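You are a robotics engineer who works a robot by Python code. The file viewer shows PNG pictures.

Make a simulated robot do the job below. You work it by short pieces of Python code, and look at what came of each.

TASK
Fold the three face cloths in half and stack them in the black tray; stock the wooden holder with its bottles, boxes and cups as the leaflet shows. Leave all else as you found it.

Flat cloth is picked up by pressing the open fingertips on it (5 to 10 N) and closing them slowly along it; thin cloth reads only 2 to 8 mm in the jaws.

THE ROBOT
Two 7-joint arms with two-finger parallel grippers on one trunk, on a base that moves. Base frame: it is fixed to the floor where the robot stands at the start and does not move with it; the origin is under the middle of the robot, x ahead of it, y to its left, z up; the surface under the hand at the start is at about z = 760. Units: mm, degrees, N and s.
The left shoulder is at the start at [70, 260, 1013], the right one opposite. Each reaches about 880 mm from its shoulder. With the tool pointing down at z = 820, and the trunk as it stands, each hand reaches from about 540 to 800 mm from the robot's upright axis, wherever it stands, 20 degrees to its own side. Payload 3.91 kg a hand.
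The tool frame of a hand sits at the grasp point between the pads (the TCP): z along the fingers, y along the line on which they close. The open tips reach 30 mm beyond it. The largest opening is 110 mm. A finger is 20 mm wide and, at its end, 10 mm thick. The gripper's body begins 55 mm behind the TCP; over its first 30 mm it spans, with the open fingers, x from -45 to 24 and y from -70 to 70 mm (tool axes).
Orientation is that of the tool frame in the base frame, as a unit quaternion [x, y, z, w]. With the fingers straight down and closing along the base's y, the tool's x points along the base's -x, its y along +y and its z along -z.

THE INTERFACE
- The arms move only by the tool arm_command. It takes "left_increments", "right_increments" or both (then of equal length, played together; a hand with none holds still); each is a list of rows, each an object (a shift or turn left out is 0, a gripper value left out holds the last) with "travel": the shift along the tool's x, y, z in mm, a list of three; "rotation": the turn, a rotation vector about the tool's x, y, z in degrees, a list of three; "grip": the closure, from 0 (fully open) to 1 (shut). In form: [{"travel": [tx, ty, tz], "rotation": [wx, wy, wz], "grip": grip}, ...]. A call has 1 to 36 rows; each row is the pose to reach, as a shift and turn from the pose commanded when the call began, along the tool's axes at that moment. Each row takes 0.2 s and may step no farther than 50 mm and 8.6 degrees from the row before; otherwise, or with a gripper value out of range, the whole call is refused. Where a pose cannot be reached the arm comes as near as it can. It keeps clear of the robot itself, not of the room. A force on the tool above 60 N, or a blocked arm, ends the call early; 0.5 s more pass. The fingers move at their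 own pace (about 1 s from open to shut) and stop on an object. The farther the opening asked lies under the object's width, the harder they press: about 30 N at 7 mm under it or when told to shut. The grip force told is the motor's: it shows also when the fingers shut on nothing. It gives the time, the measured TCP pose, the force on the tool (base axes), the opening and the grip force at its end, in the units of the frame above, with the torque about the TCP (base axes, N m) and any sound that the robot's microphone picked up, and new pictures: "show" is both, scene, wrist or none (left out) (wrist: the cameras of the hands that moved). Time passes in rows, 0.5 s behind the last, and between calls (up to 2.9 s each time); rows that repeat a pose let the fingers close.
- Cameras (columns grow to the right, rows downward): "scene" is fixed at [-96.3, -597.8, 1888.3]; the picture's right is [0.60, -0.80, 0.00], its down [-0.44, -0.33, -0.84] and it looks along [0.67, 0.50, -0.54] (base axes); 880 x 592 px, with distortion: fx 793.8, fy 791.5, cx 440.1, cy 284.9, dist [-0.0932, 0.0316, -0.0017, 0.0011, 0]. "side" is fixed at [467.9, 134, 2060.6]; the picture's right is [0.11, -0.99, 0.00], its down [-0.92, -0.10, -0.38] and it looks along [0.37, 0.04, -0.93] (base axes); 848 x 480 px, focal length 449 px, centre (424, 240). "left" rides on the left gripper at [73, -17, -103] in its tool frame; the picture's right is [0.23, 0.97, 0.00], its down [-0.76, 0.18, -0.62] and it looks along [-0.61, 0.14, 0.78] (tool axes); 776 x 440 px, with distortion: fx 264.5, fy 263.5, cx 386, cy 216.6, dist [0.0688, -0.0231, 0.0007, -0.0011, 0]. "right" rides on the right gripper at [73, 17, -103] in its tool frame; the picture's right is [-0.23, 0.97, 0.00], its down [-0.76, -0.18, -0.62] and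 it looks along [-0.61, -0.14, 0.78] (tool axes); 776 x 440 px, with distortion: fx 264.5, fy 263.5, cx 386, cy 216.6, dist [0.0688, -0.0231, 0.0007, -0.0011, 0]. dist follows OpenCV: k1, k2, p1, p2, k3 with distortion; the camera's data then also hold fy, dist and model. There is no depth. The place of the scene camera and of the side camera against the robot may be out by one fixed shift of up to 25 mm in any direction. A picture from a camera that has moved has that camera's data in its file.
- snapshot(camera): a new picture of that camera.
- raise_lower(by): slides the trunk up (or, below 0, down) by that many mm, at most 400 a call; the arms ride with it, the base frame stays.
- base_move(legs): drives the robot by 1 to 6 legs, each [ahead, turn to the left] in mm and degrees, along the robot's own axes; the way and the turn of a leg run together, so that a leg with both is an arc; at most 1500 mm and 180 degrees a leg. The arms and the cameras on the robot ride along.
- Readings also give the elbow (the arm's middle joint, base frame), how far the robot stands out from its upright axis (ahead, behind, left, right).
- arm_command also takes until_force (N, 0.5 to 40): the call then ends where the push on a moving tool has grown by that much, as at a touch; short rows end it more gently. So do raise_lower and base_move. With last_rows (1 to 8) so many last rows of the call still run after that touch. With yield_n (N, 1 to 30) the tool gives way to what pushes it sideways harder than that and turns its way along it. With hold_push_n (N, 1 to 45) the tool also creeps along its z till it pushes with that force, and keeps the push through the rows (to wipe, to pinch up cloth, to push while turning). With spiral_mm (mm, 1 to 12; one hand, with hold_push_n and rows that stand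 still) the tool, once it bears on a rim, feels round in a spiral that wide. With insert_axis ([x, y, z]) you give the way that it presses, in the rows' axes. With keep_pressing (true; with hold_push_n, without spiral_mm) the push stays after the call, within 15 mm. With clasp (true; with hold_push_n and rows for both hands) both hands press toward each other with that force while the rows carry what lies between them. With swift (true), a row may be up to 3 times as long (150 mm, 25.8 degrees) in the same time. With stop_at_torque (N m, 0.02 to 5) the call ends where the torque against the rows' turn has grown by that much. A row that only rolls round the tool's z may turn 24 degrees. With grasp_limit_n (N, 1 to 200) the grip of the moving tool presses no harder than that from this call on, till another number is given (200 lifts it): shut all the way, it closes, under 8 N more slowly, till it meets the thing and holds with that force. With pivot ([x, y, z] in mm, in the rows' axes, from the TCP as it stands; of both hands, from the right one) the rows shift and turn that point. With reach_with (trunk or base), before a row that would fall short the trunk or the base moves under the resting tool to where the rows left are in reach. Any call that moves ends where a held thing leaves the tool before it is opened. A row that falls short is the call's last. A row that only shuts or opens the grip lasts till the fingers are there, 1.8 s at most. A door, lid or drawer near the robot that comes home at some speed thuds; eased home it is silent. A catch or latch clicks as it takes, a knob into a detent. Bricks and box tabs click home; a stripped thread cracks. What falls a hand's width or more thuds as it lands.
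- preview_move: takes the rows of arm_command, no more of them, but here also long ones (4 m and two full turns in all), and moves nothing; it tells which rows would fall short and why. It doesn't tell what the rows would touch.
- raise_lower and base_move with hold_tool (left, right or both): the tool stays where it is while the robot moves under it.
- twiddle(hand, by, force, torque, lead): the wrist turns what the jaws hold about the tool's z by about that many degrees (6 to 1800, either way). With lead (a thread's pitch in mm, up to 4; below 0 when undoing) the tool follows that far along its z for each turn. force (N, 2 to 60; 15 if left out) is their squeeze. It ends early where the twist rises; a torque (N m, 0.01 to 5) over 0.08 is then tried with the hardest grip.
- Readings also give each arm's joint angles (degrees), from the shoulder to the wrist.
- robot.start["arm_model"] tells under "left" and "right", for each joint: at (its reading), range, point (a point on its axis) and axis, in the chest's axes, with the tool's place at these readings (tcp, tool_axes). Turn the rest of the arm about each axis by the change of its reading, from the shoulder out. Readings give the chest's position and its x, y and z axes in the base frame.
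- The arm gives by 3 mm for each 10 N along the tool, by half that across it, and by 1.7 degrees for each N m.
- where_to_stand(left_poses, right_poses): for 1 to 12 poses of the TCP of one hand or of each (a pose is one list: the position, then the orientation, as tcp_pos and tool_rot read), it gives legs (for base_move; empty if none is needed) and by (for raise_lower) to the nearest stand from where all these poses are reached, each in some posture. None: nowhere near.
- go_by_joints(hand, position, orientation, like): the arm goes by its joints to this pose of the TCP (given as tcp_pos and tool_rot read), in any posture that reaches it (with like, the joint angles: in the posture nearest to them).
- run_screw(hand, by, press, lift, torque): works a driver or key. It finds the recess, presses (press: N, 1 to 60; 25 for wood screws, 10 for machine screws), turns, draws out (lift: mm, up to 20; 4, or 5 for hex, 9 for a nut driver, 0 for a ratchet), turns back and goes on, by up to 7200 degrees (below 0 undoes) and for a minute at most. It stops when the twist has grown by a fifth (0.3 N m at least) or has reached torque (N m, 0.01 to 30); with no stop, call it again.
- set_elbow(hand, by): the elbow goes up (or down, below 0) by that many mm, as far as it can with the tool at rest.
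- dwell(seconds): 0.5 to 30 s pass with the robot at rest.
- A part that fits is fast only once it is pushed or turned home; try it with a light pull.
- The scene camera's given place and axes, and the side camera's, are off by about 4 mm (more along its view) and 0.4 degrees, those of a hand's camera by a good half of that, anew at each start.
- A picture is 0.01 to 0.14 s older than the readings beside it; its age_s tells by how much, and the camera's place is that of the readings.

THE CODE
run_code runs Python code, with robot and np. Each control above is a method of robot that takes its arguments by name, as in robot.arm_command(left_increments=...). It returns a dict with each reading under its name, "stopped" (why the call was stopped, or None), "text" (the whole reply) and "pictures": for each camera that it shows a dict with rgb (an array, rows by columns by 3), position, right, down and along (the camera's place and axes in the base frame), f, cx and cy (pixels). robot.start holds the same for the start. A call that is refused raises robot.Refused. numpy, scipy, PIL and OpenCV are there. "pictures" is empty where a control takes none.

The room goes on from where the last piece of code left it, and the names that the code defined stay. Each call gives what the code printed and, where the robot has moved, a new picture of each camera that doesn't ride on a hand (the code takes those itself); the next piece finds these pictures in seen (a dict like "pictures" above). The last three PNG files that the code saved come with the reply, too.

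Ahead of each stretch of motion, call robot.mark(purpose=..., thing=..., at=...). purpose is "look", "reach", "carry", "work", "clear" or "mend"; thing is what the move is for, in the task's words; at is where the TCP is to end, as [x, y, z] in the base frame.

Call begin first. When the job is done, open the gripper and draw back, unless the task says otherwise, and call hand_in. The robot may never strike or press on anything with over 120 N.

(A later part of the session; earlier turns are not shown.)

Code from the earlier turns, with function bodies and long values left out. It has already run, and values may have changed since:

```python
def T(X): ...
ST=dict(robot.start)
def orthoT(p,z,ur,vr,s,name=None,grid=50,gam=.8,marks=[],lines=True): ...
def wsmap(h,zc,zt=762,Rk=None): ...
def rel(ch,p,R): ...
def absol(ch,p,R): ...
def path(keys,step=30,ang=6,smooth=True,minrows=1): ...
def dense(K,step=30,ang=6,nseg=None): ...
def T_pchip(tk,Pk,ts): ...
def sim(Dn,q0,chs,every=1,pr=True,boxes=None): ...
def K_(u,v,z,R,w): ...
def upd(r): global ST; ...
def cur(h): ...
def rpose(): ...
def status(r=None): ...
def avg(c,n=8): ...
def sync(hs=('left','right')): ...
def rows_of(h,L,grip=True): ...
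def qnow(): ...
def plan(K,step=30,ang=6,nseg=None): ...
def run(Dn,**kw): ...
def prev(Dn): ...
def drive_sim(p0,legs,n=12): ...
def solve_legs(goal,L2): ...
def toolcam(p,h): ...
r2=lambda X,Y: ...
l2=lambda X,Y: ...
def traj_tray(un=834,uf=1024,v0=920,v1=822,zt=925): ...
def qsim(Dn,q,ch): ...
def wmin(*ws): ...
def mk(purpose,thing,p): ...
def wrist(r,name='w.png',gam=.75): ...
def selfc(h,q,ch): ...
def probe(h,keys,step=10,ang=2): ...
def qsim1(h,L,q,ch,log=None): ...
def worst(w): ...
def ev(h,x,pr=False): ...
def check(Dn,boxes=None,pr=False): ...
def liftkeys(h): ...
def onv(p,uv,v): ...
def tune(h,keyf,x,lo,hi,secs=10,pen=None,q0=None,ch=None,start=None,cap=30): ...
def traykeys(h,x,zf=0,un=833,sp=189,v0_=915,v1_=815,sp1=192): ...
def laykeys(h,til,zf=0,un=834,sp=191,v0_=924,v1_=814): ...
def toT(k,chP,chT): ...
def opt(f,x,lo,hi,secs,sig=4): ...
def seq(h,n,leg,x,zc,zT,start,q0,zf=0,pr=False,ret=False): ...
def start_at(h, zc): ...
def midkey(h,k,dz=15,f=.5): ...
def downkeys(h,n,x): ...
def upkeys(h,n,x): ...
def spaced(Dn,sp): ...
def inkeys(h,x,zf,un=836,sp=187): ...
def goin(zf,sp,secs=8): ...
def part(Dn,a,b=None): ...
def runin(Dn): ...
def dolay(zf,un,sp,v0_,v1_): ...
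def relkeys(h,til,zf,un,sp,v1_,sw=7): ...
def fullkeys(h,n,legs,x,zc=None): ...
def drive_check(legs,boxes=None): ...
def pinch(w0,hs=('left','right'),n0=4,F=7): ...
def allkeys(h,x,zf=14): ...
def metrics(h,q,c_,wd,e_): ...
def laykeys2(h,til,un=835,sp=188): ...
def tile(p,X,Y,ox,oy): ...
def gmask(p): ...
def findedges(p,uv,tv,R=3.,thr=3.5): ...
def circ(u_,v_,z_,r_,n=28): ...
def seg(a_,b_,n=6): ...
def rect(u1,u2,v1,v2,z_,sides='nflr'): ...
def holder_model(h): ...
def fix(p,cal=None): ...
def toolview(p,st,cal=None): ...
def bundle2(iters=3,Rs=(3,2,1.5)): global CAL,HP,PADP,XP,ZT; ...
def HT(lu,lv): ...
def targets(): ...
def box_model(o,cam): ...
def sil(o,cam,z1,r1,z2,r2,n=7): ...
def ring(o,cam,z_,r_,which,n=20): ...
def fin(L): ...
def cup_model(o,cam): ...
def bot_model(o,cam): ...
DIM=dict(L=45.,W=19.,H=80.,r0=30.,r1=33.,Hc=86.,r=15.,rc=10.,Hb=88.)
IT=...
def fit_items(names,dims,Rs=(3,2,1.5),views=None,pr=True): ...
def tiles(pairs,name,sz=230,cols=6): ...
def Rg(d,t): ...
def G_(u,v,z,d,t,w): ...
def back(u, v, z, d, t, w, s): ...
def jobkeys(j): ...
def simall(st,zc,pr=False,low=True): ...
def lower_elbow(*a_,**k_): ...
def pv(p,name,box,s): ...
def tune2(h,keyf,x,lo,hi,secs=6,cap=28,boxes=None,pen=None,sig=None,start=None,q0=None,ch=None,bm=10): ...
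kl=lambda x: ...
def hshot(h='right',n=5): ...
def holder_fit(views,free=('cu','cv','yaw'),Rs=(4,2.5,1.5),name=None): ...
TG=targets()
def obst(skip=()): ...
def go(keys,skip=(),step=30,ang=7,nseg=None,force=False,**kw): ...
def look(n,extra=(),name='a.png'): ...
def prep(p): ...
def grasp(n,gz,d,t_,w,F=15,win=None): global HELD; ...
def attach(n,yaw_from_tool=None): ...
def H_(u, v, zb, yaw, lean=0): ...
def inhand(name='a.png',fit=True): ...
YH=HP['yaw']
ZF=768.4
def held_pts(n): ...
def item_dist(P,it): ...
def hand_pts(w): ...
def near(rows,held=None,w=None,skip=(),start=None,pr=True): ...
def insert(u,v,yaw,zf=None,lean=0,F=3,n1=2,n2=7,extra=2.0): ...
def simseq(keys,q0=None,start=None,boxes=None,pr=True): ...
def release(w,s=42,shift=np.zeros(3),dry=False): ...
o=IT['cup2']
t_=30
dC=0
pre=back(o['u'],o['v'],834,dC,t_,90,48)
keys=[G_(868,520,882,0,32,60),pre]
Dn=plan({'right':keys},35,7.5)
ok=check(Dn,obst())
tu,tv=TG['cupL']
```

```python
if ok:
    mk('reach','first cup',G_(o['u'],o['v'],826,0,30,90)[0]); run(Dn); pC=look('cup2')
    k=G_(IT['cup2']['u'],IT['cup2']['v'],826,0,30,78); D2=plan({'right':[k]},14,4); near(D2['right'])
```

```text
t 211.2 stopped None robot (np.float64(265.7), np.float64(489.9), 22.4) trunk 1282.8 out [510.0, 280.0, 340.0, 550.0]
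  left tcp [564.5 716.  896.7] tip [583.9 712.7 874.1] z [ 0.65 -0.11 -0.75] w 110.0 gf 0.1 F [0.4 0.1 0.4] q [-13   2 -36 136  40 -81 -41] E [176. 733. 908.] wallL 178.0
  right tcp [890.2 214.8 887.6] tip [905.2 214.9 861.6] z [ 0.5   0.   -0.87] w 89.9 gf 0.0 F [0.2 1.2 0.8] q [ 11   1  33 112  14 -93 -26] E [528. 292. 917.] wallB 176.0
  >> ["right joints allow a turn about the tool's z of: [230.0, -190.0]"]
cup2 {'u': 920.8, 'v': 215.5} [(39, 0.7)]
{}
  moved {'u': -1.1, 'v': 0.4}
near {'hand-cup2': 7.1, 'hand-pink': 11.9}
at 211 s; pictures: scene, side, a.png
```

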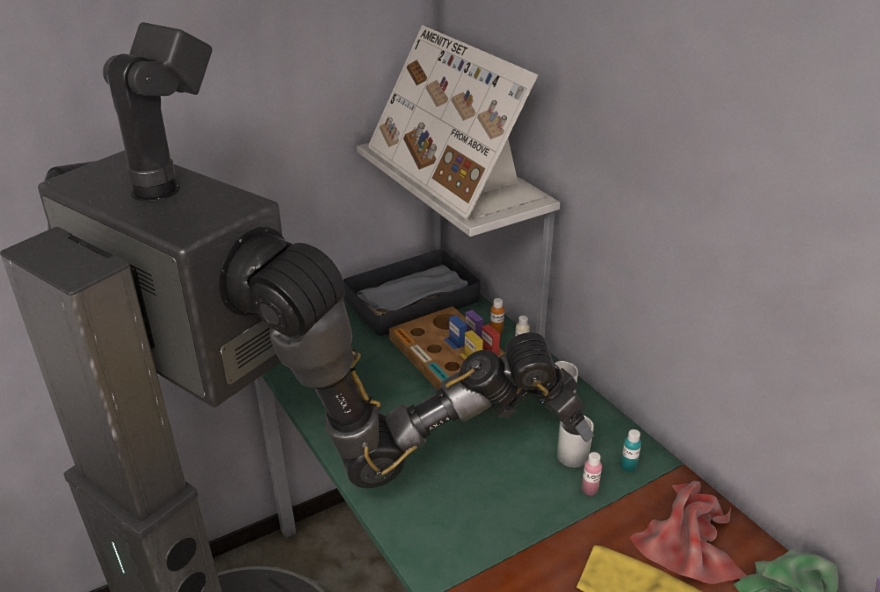

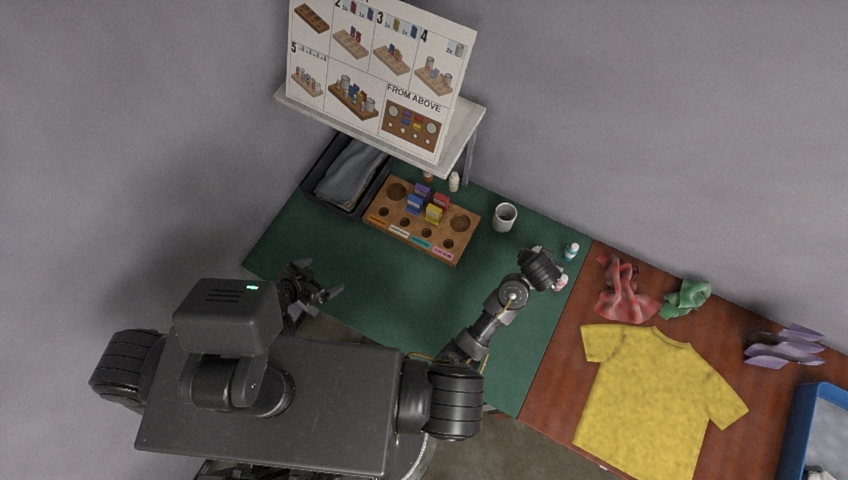

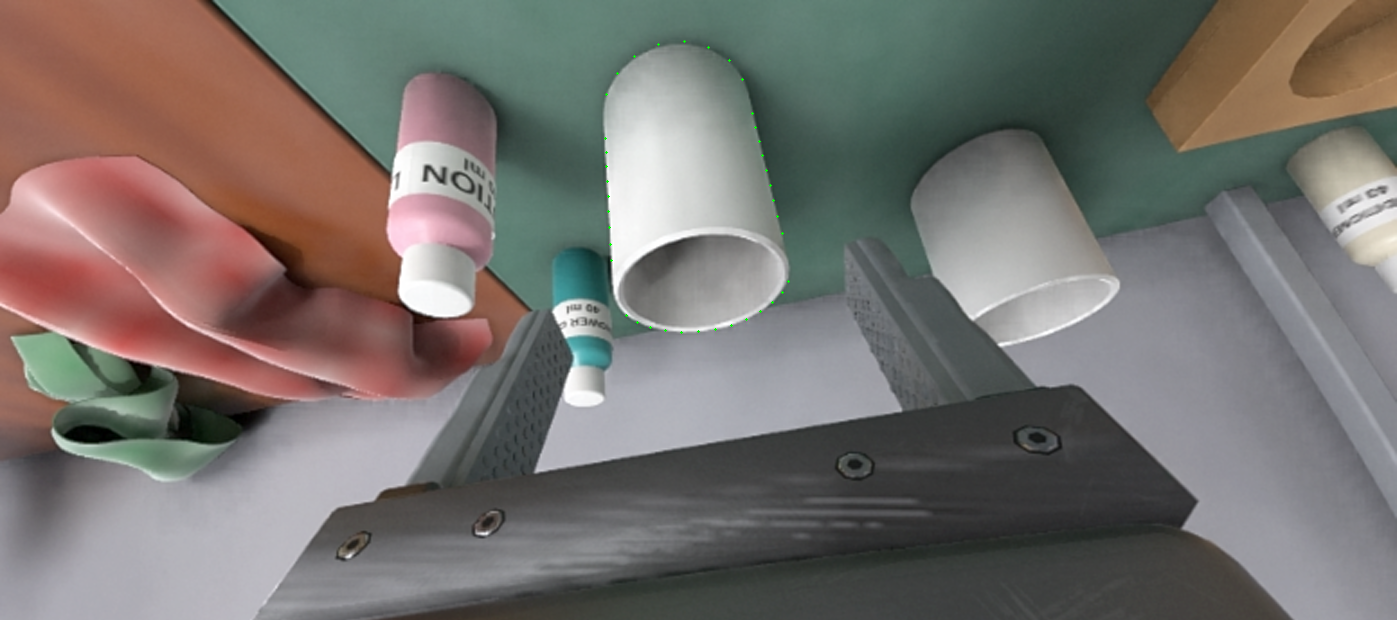

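```python
r=grasp('cup2',826,0,30,90,F=15,win=78); HELD['label']='first cup'
pC2=look('cup2')
tiles([('cup2',pC),('cup2',pC2)],'b.png',sz=600,cols=2); print(DIM)
```

```text
sim right 6 rows [ 14  -2  37 102  13 -83 -29] {'cam': 29, 'body': 35, 'pink': 10.0}
arms 253
preview: every row is in reach
t 213.7 stopped None robot (np.float64(265.7), np.float64(489.9), 22.4) trunk 1282.8 out [530.0, 280.0, 340.0, 550.0]
  left tcp [564.4 716.1 896.7] tip [583.8 712.7 874.1] z [ 0.65 -0.11 -0.75] w 110.0 gf 0.1 F [0.3 0.1 0.3] q [-13   2 -36 136  40 -81 -41] E [176. 733. 908.] wallL 178.0
  right tcp [913.6 215.2 837.7] tip [928.6 215.3 811.7] z [ 0.5   0.   -0.87] w 61.4 gf 14.7 F [-0.   1.4  1.5] q [ 14  -2  37 102  13 -83 -29] E [537. 314. 921.] wallB 153.0
  >> ["right joints allow a turn about the tool's z of: [340.0, -280.0]"]
cup2 {'u': 921.2, 'v': 215.5} [(25, 0.8)]
{}
  moved {'u': 0.3, 'v': 0.1}
{'L': 43.6, 'W': 18.3, 'H': 78.8, 'r0': 30.072417810208275, 'r1': 31.893559011873474, 'Hc': 84.0222470915038, 'r': 15.511442644392172, 'rc': 10.405324257420155, 'Hb': 85.94079508233537}
at 214 s; pictures: scene, side, a.png, b.png
```

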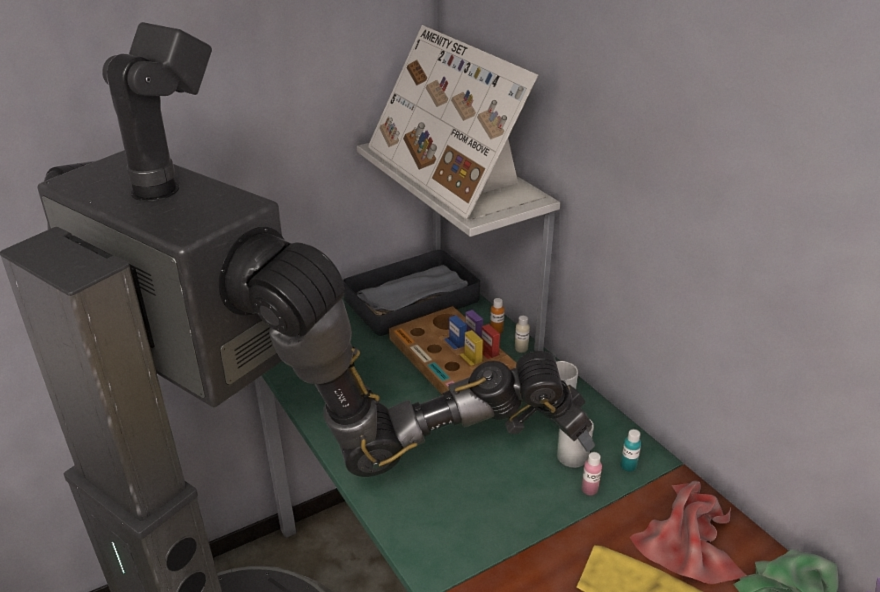

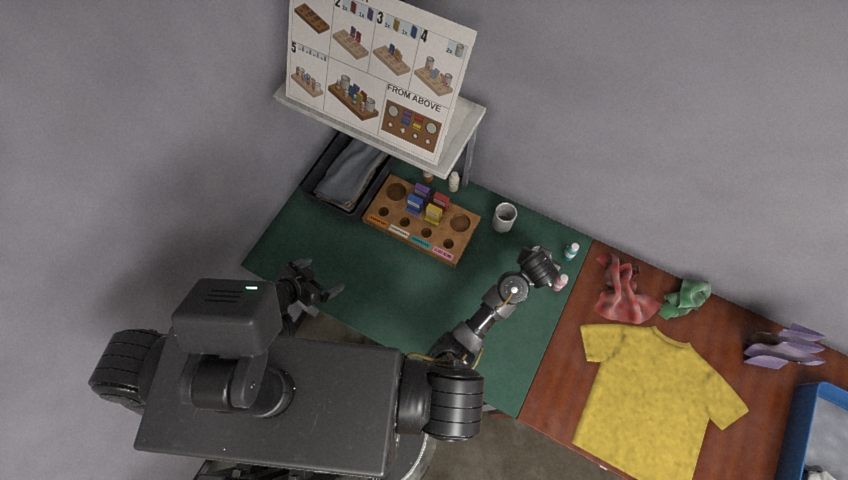

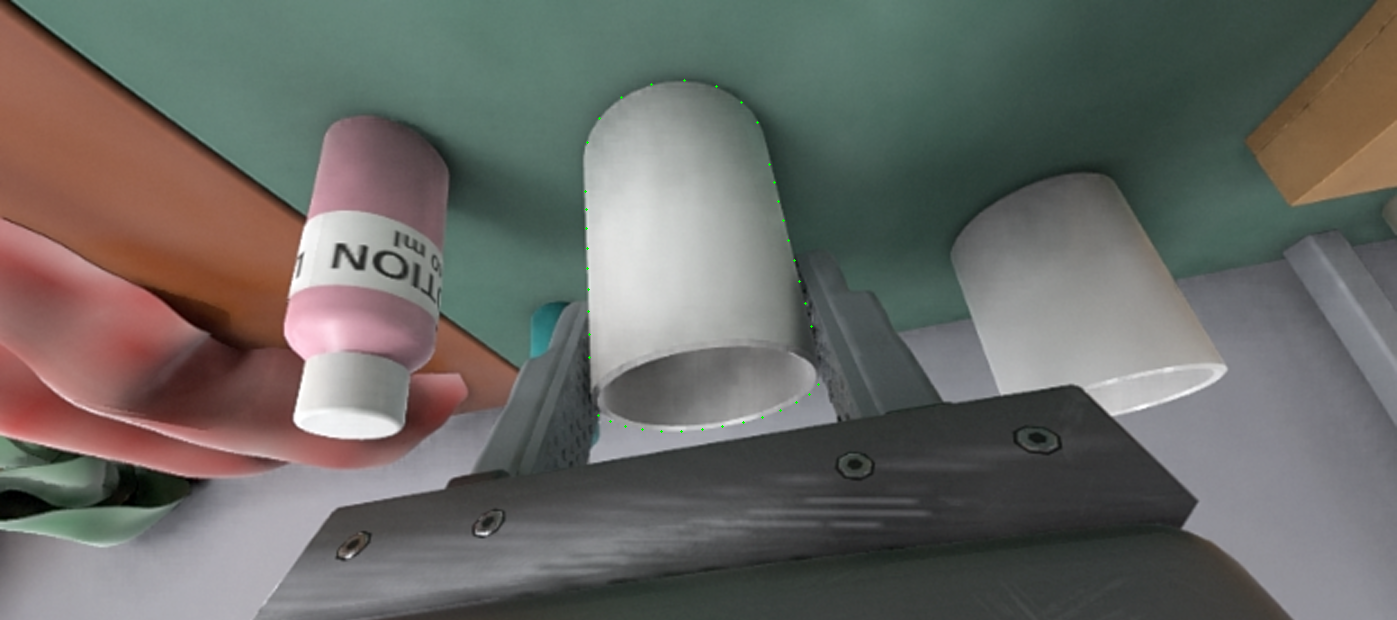

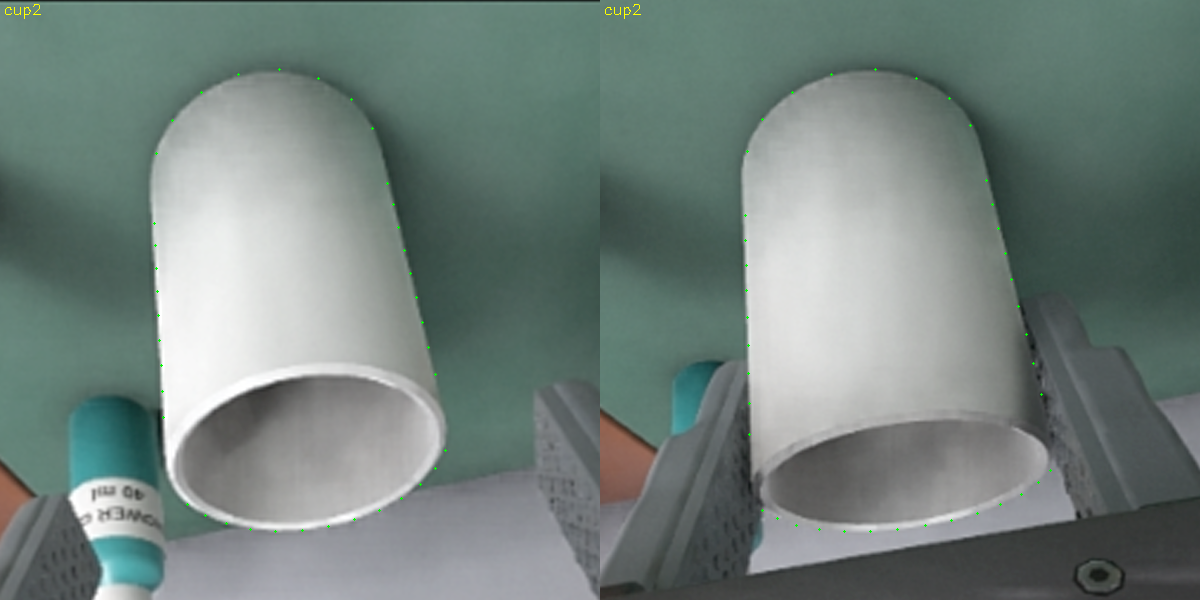

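```python
fit_items(['cup2'],['r0','r1','Hc'],Rs=(2,1.5,1.2,1),views={'cup2':[pC,pC2]})
tiles([('cup2',pC),('cup2',pC2)],'b.png',sz=600,cols=2)
attach('cup2',0)
tu,tv=TG['cupL']
keys=[H_(914,232,790,0),H_(876,330,805,0),H_(849,480,805,3),H_(849,640,805,5),H_(880,690,802,5),H_(tu-.6,tv-.3,796,5)]
Dn=plan({'right':keys},32,7.5); ok=check(Dn,obst(['cup2'])); near(Dn['right'],'cup2',61.4);
```

```text
cup2 {'u': 922.6, 'v': 215.3} [(39, 0.3), (28, 0.4)]
{'r0': 31.0, 'r1': 31.9, 'Hc': 82.5}
bottom in tool [30.9  0.1 71.4]
sim right 20 rows [ 42  -5 -41  62   9 -81  46] {'cam': 23, 'body': 34}
arms 122
preview: every row is in reach
near {'hand-blue': 14.5, 'hand-purple': 18.3, 'hand-pink': 22.8, 'held-blue': 19.1, 'held-yellow': 21.0, 'held-holder': 5.0}
at 214 s; pictures: scene, side, b.png
```

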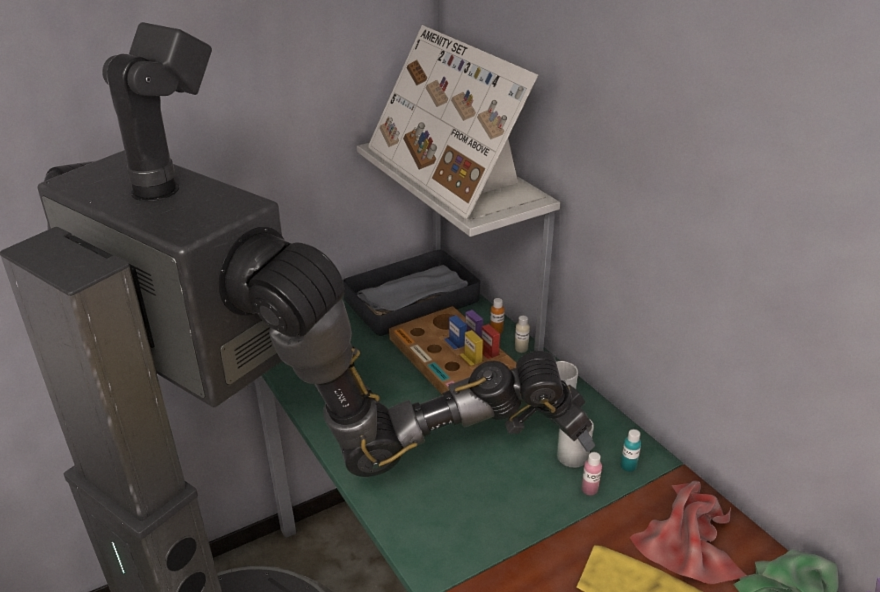

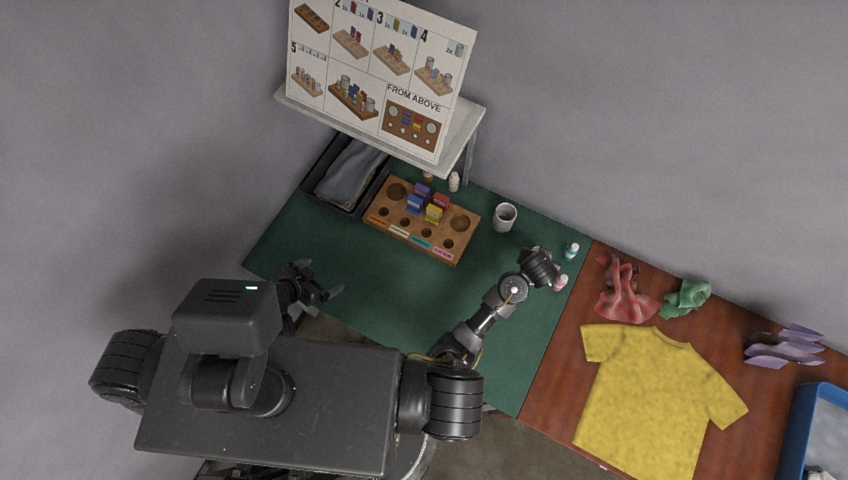

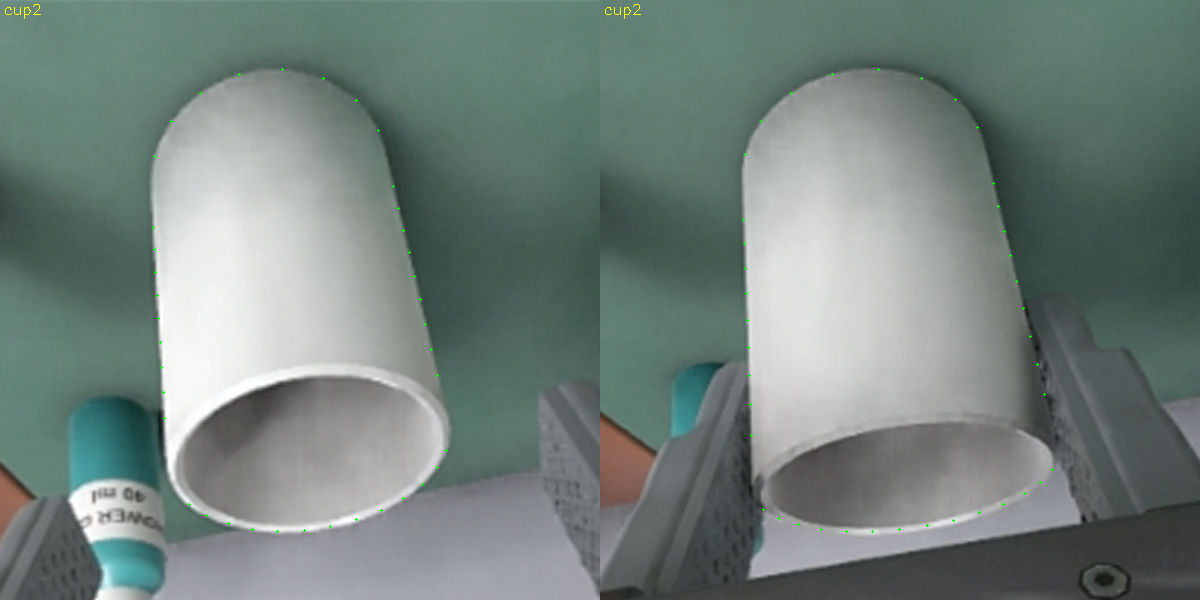

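```python
if ok:
    mk('carry','first cup into the left hole',H_(tu,tv,ZF,5)[0]); run(Dn); p=inhand(); orthoT(p,790.5,(870,970),(620,770),8,'b.png',grid=10,lines=False,marks=[(tu,tv,32.1)]);
```

```text
t 218.4 stopped None robot (np.float64(265.7), np.float64(489.9), 22.4) trunk 1282.8 out [720.0, 280.0, 340.0, 320.0]
  left tcp [564.2 715.9 896.9] tip [583.6 712.6 874.3] z [ 0.65 -0.11 -0.75] w 110.0 gf 0.0 F [0.2 0.1 0.4] q [-13   2 -36 136  40 -81 -41] E [176. 733. 908.] wallL 178.0
  right tcp [920.5 694.4 873.8] tip [935.4 695.9 847.8] z [ 0.5   0.05 -0.87] w 61.4 gf 14.2 F [0.  1.1 0.6] q [ 42  -5 -41  63   9 -81  47] E [ 657.  426. 1018.] shelf 43.0
  >> ["right joints allow a turn about the tool's z of: [90.0, -360.0]"]
holder {'cu': np.float64(-1.05), 'cv': np.float64(-0.4), 'yaw': np.float64(-0.04)} n 101 med 0.41
bottom [929.3 695.4 796.5] yaw 5.1 up [ 0.    -0.001  1.   ]
  seen minus model {'u': np.float64(-0.1), 'v': np.float64(0.1)}
at 218 s; pictures: scene, side, a.png, b.png
```

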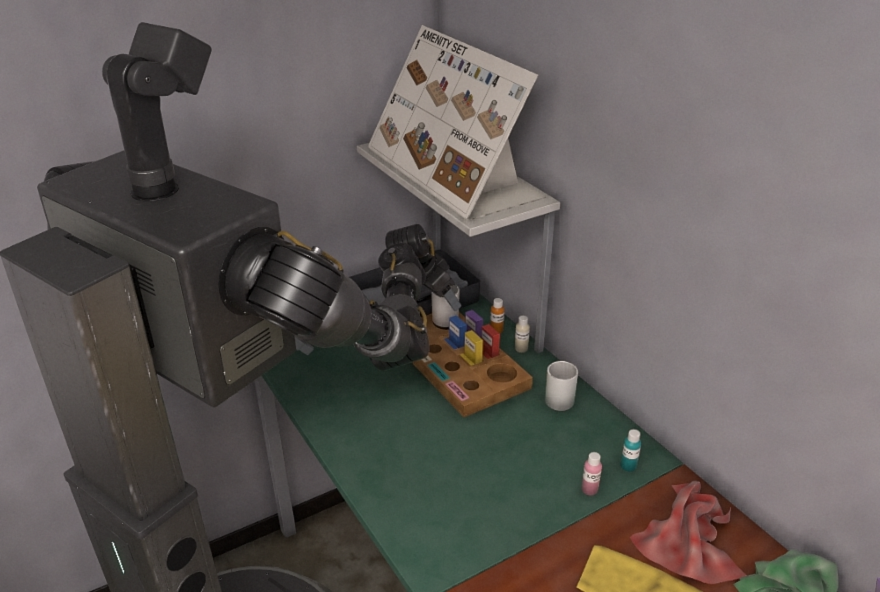

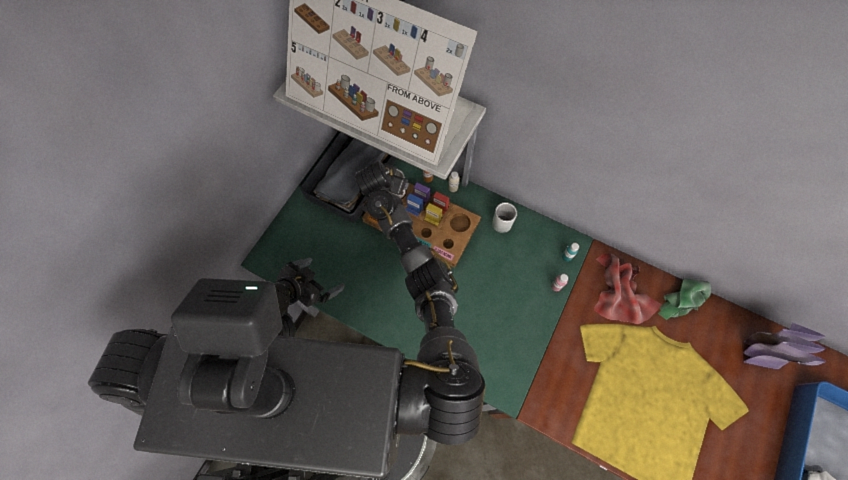

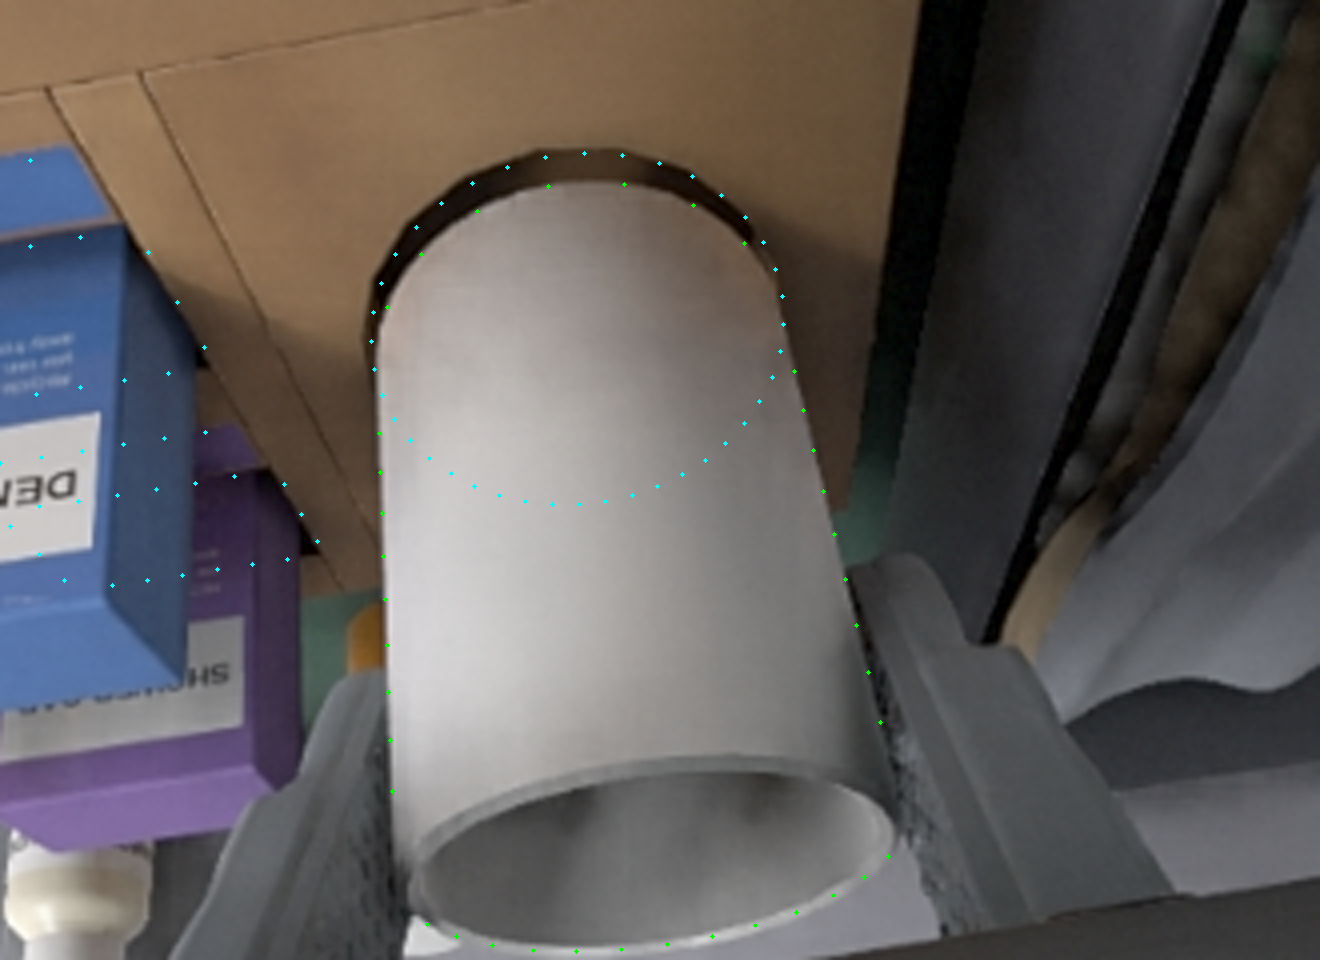

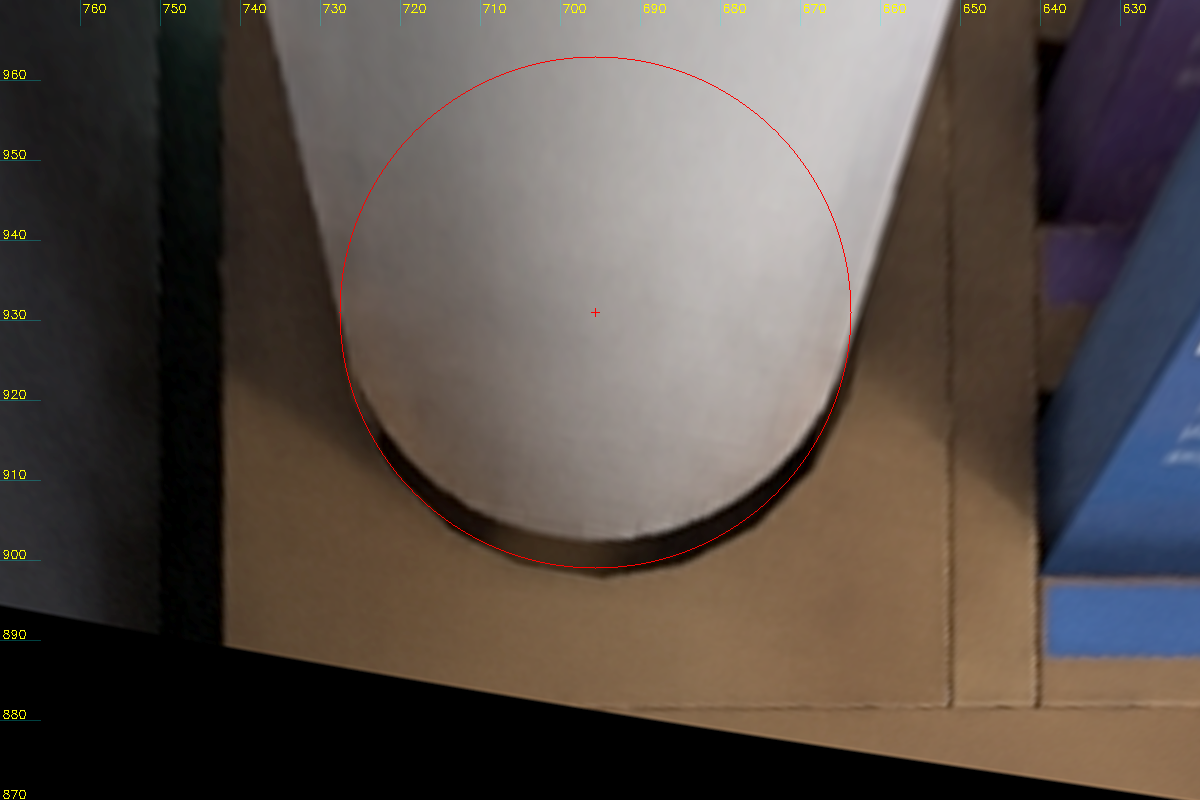

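```python
def insert(u,v,yaw,zf=None,lean=0,F=3,n1=2,n2=7,extra=2.0,z1=792.5):
    n=HELD['n']; zf=zf or ZF
    k1=H_(u,v,z1,yaw,lean); k2=H_(u,v,zf-extra,yaw,lean)
    Dn=plan({'right':[k1,k2]},30,7,[n1,n2]); ok=check(Dn,obst([n])); res=near(Dn['right'],n,ST['right_gripper_width'])
    if not ok: print('NOT RUN'); return None
    r=run(Dn,until_force=F); tc,R=cur('right'); b=T(tc+R@HELD['pb']); print('bottom',b); IT[n].update(u=b[0],v=b[1],z=b[2]); return r
r=insert(930.9,694.9,5); p=inhand()
```

```text
sim right 9 rows [ 41  -5 -41  57   9 -76  48] {'body': 33, 'holder': 24.0, 'blue': 35.0}
arms 175
preview: every row is in reach
near {'hand-blue': 7.5, 'hand-purple': 13.1, 'hand-holder': 21.7, 'held-holder': -15.0}
    right off by [-0.4 -0.   1.5] 0.1
t 221.0 stopped stopped in row 9 (right hand): the force on the tool changed by as much as was asked; the commanded pose now lies on the row's line, as far along as the tool got robot (np.float64(265.7), np.float64(489.9), 22.4) trunk 1282.8 out [720.0, 280.0, 340.0, 320.0]
  left tcp [564.3 716.2 896.7] tip [583.7 712.8 874.1] z [ 0.65 -0.11 -0.75] w 110.0 gf 0.0 F [0.2 0.2 0.3] q [-13   2 -36 136  40 -81 -41] E [176. 733. 908.] wallL 178.0
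  right tcp [921.6 694.  845.2] tip [936.5 695.4 819.2] z [ 0.5   0.05 -0.87] w 61.4 gf 14.6 F [-0.1  1.4  1.9] q [ 41  -5 -41  58   9 -76  47] E [ 652.  429. 1016.] shelf 71.0
  >> ["right joints allow a turn about the tool's z of: [70.0, -350.0]", "stopped in row 9 (right hand): the force on the tool changed by as much as was asked; the commanded pose now lies on the row's line, as far along as the tool got"]
bottom [930.4 694.8 767.9]
holder {'cu': np.float64(-1.11), 'cv': np.float64(-0.48), 'yaw': np.float64(-0.1)} n 102 med 0.55
bottom [930.4 694.8 767.9] yaw 5.0 up [0.002 0.001 1.   ]
  seen minus model {'u': np.float64(-1.9), 'v': np.float64(0.6)}
at 221 s; pictures: scene, side, a.png
```

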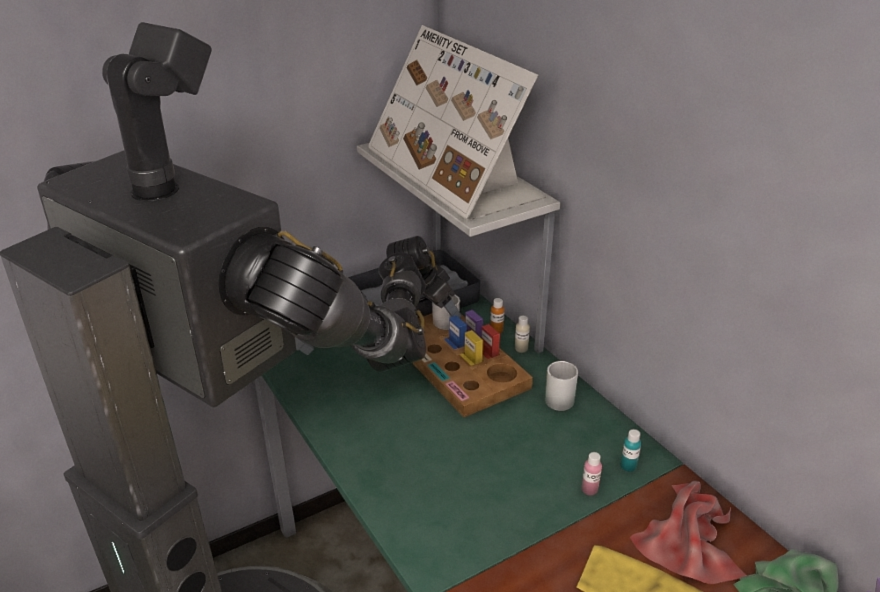

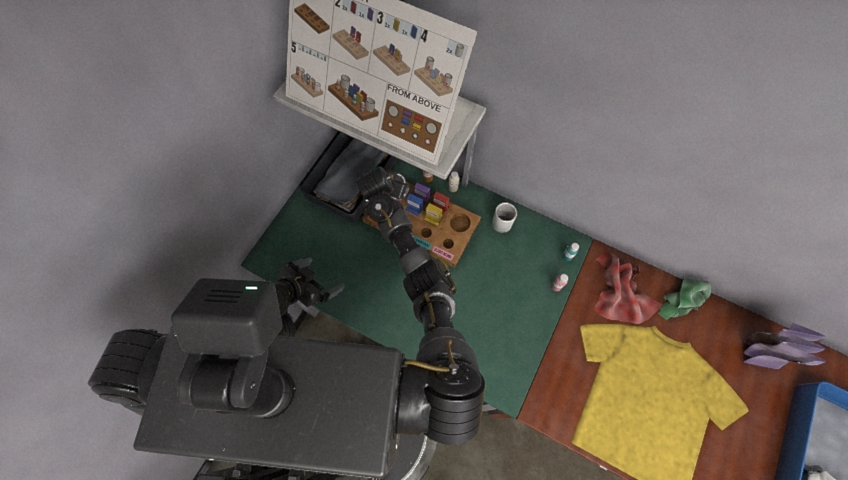

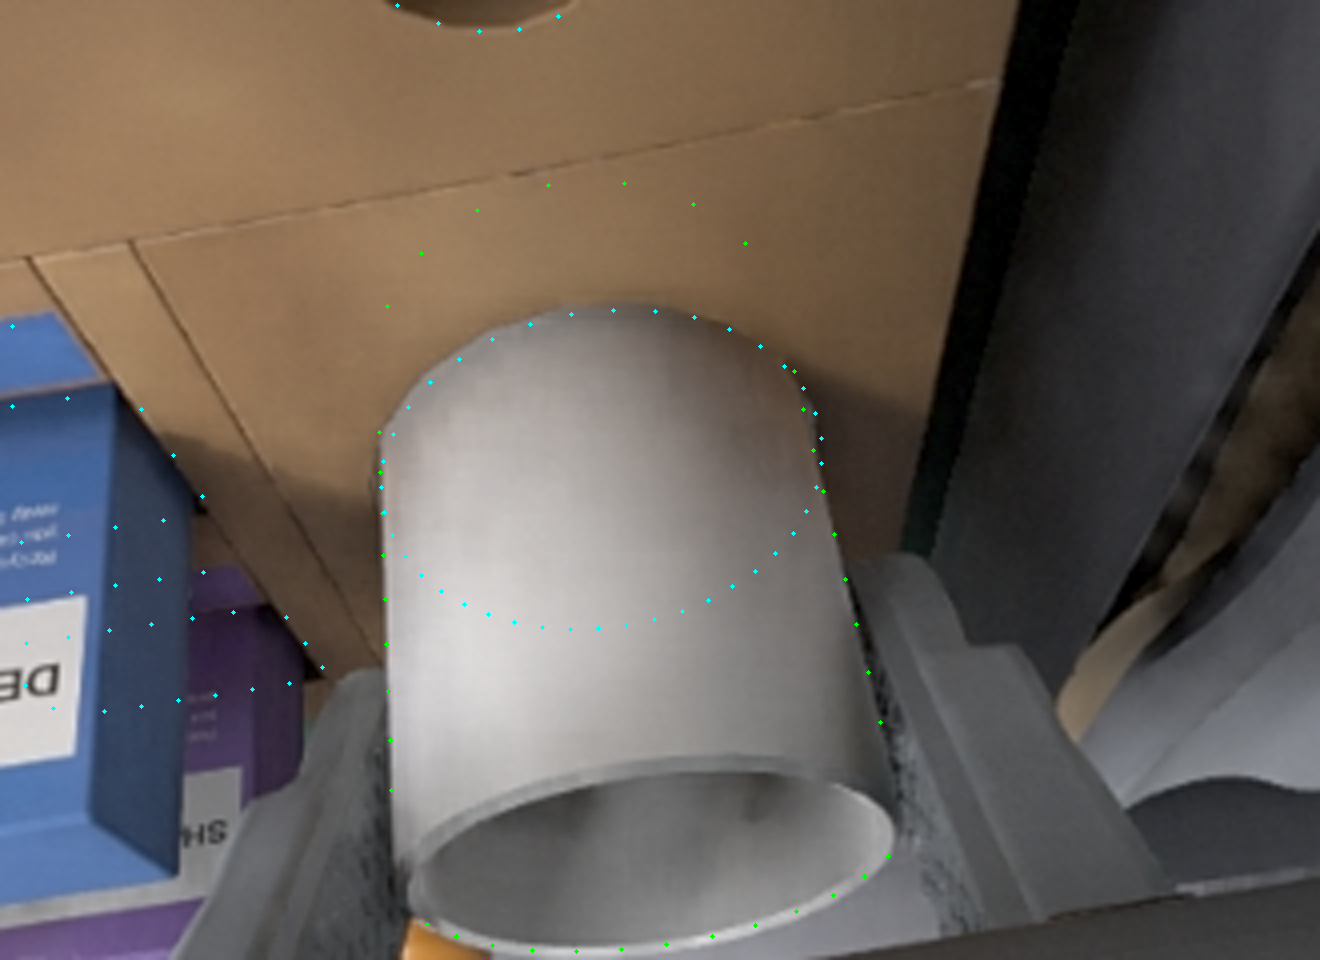

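```python
IT['cup2'].update(u=930.3,v=694.8,z=ZF)
r=release(69,48)
if r:
    o=IT['cup1']; t_=30
    pre=back(o['u'],o['v'],834,0,t_,88,48)
    keys=[G_(900,600,884,3,33,72),G_(940,450,884,0,32,80),pre]
    Dn=plan({'right':keys},35,7.5); ok=check(Dn,obst()); near(Dn['right'])
```

```text
sim right 4 rows [ 40  -3 -43  70  10 -86  47] {'shelf': 39, 'body': 33, 'rimR': 25.0, 'holder': 25.0, 'blue': 2.0, 'purple': 13.0}
arms 173
preview: every row is in reach
near {'hand-blue': 5.6, 'hand-purple': 9.6, 'hand-cup2': 2.6, 'hand-holder': 23.2}
t 222.6 stopped None robot (np.float64(265.7), np.float64(489.9), 22.4) trunk 1282.8 out [700.0, 280.0, 340.0, 320.0]
  left tcp [564.4 716.1 896.8] tip [583.8 712.7 874.2] z [ 0.65 -0.11 -0.75] w 110.0 gf 0.0 F [0.2 0.1 0.4] q [-13   2 -36 136  40 -81 -41] E [176. 733. 908.] wallL 177.0
  right tcp [897.9 691.3 886.7] tip [912.8 692.7 860.7] z [ 0.5   0.05 -0.87] w 69.4 gf 0.1 F [0.3 1.  1. ] q [ 40  -3 -43  70  11 -86  47] E [ 652.  415. 1009.] shelf 40.0
  >> ["right joints allow a turn about the tool's z of: [110.0, -360.0]"]
sim right 11 rows [ 20  10   4  96   4 -88  13] {'shelf': 34, 'body': 37, 'blue': 15.0, 'yellow': 21.0, 'purple': 34.0, 'red': 24.0, 'cup1': 19.0, 'cup2': 9.0}
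arms 172
preview: every row is in reach
near {'hand-blue': 10.2, 'hand-yellow': 18.1, 'hand-red': 23.9, 'hand-cup1': 18.6, 'hand-cup2': 6.7}
at 223 s; pictures: scene, side
```

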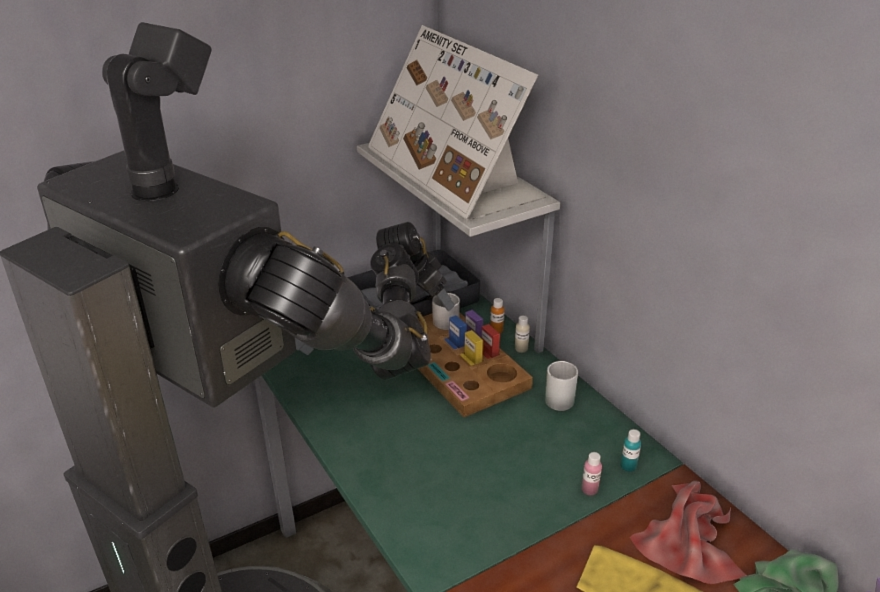

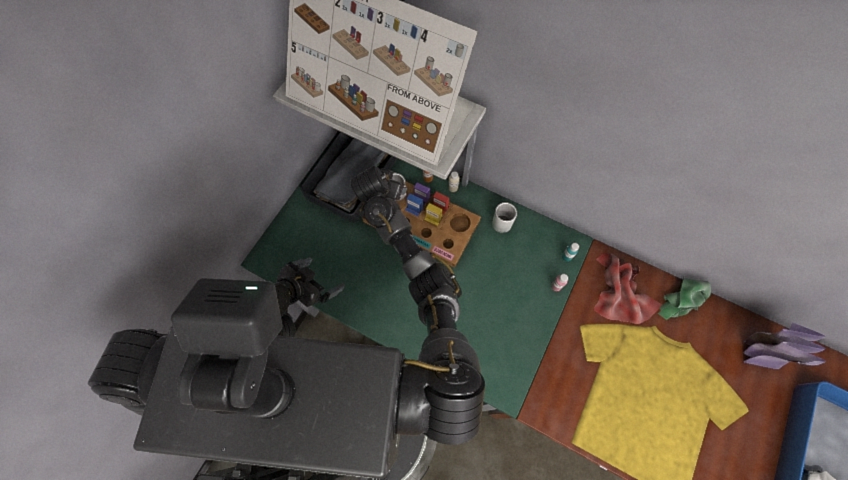

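```python
keys=[G_(897,672,885,4,33,70),G_(905,580,888,3,34,72),G_(945,450,886,0,32,80),pre]
Dn=plan({'right':keys},35,7.5); ok=check(Dn,obst()); res=near(Dn['right'])
if ok and min(res.values())>6:
    mk('reach','second cup',G_(o['u'],o['v'],826,0,30,90)[0]); run(Dn); pC=look('cup1')
```

```text
sim right 11 rows [ 20  10   4  96   4 -88  13] {'shelf': 31, 'body': 37, 'blue': 22.0, 'yellow': 24.0, 'purple': 38.0, 'red': 25.0, 'cup1': 19.0, 'cup2': 16.0}
arms 169
preview: every row is in reach
near {'hand-blue': 12.6, 'hand-yellow': 22.2, 'hand-red': 23.7, 'hand-cup1': 18.4, 'hand-cup2': 11.4}
t 225.4 stopped None robot (np.float64(265.7), np.float64(489.9), 22.4) trunk 1282.8 out [640.0, 280.0, 340.0, 450.0]
  left tcp [564.4 716.2 896.7] tip [583.8 712.8 874.1] z [ 0.65 -0.11 -0.75] w 110.0 gf 0.1 F [-0.1  0.2  0.3] q [-13   2 -36 136  40 -81 -41] E [176. 733. 908.] wallL 177.0
  right tcp [971.1 357.  886.8] tip [986.2 357.1 860.9] z [ 0.5   0.   -0.86] w 88.2 gf 0.2 F [-0.3  1.2  1.3] q [ 19  10   4  96   4 -87  13] E [597. 272. 942.] wallB 95.0
  >> ["right joints allow a turn about the tool's z of: [260.0, -300.0]"]
cup1 {'u': 1002.9, 'v': 357.4} [(40, 0.2)]
{}
  moved {'u': 0.0, 'v': -0.0}
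at 225 s; pictures: scene, side, a.png
```

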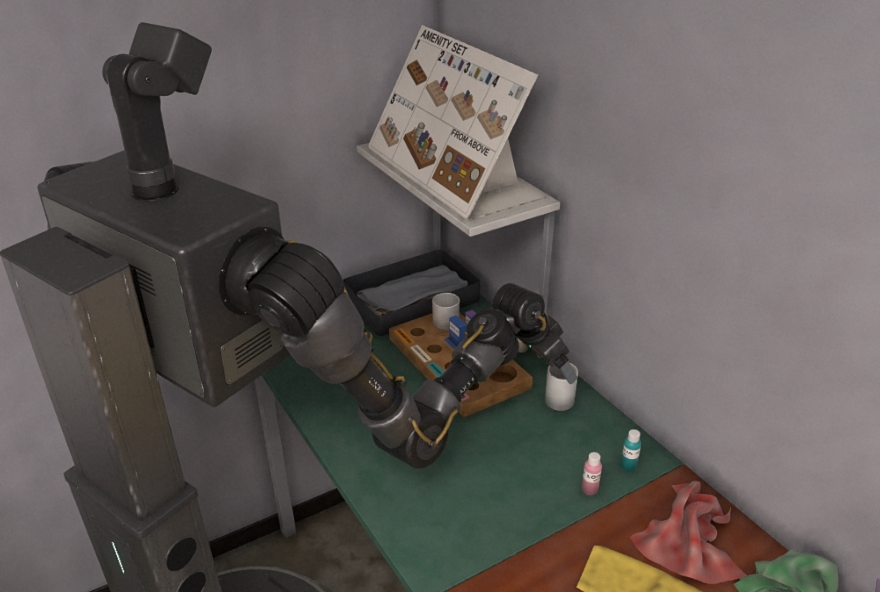

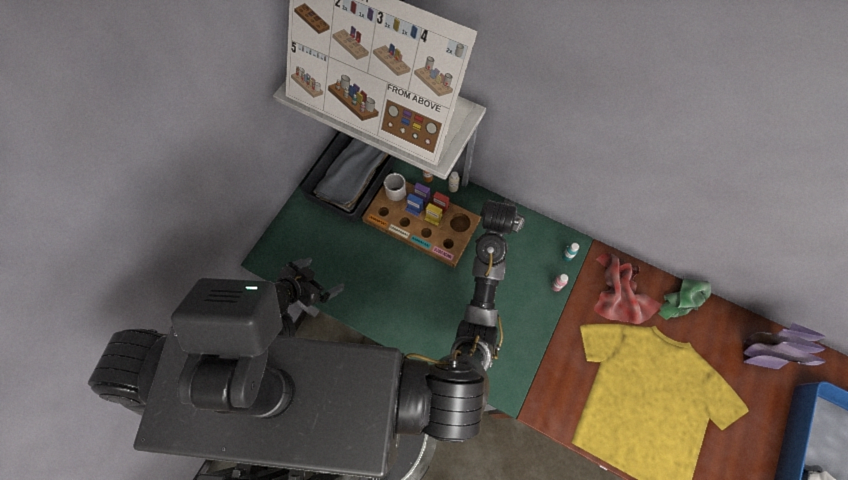

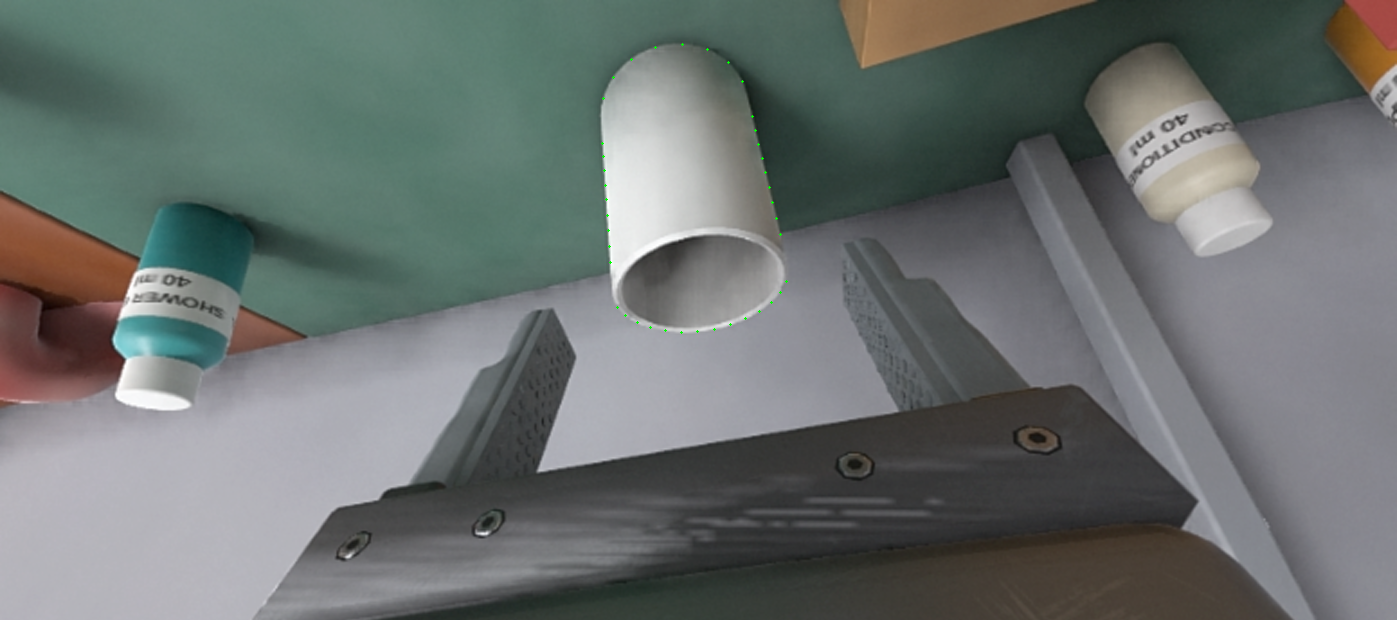

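```python
pW_side=pC
r=grasp('cup1',826,0,30,90,F=15,win=78); HELD['label']='second cup'
pC2=look('cup1',[pC]); attach('cup1',0)
tu,tv=TG['cupR']
keys=[H_(1000,360,801,0),H_(962,420,807,0),H_(tu-.4,tv-.3,796,0)]
Dn=plan({'right':keys},28,7.5); ok=check(Dn,obst(['cup1'])); res=near(Dn['right'],'cup1',61.4)
```

```text
sim right 6 rows [ 21  10   5  84   4 -77  13] {'holder': 32.0}
arms 294
preview: every row is in reach
t 227.9 stopped None robot (np.float64(265.7), np.float64(489.9), 22.4) trunk 1282.8 out [660.0, 280.0, 340.0, 450.0]
  left tcp [564.6 716.1 896.7] tip [584.  712.7 874.1] z [ 0.65 -0.11 -0.75] w 110.0 gf 0.0 F [0.  0.  0.2] q [-13   2 -36 136  40 -81 -41] E [176. 733. 908.] wallL 178.0
  right tcp [995.9 357.6 837.5] tip [1011.   357.7  811.5] z [ 0.5   0.   -0.87] w 61.0 gf 14.8 F [0.4 0.9 1.5] q [ 21  10   5  84   4 -77  12] E [604. 280. 946.] wallB 70.0
  >> ["right joints allow a turn about the tool's z of: [170.0, -330.0]"]
cup1 {'u': 1002.6, 'v': 357.4} [(27, 0.5), (40, 0.4)]
{}
  moved {'u': -0.3, 'v': 0.1}
bottom in tool [32.8 -0.4 70.1]
sim right 8 rows [ 22  14 -23  96  14 -89  31] {}
arms 254
preview: every row is in reach
near {'hand-yellow': 16.9, 'hand-red': 17.6, 'held-holder': 5.0}
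at 228 s; pictures: scene, side, a.png
```

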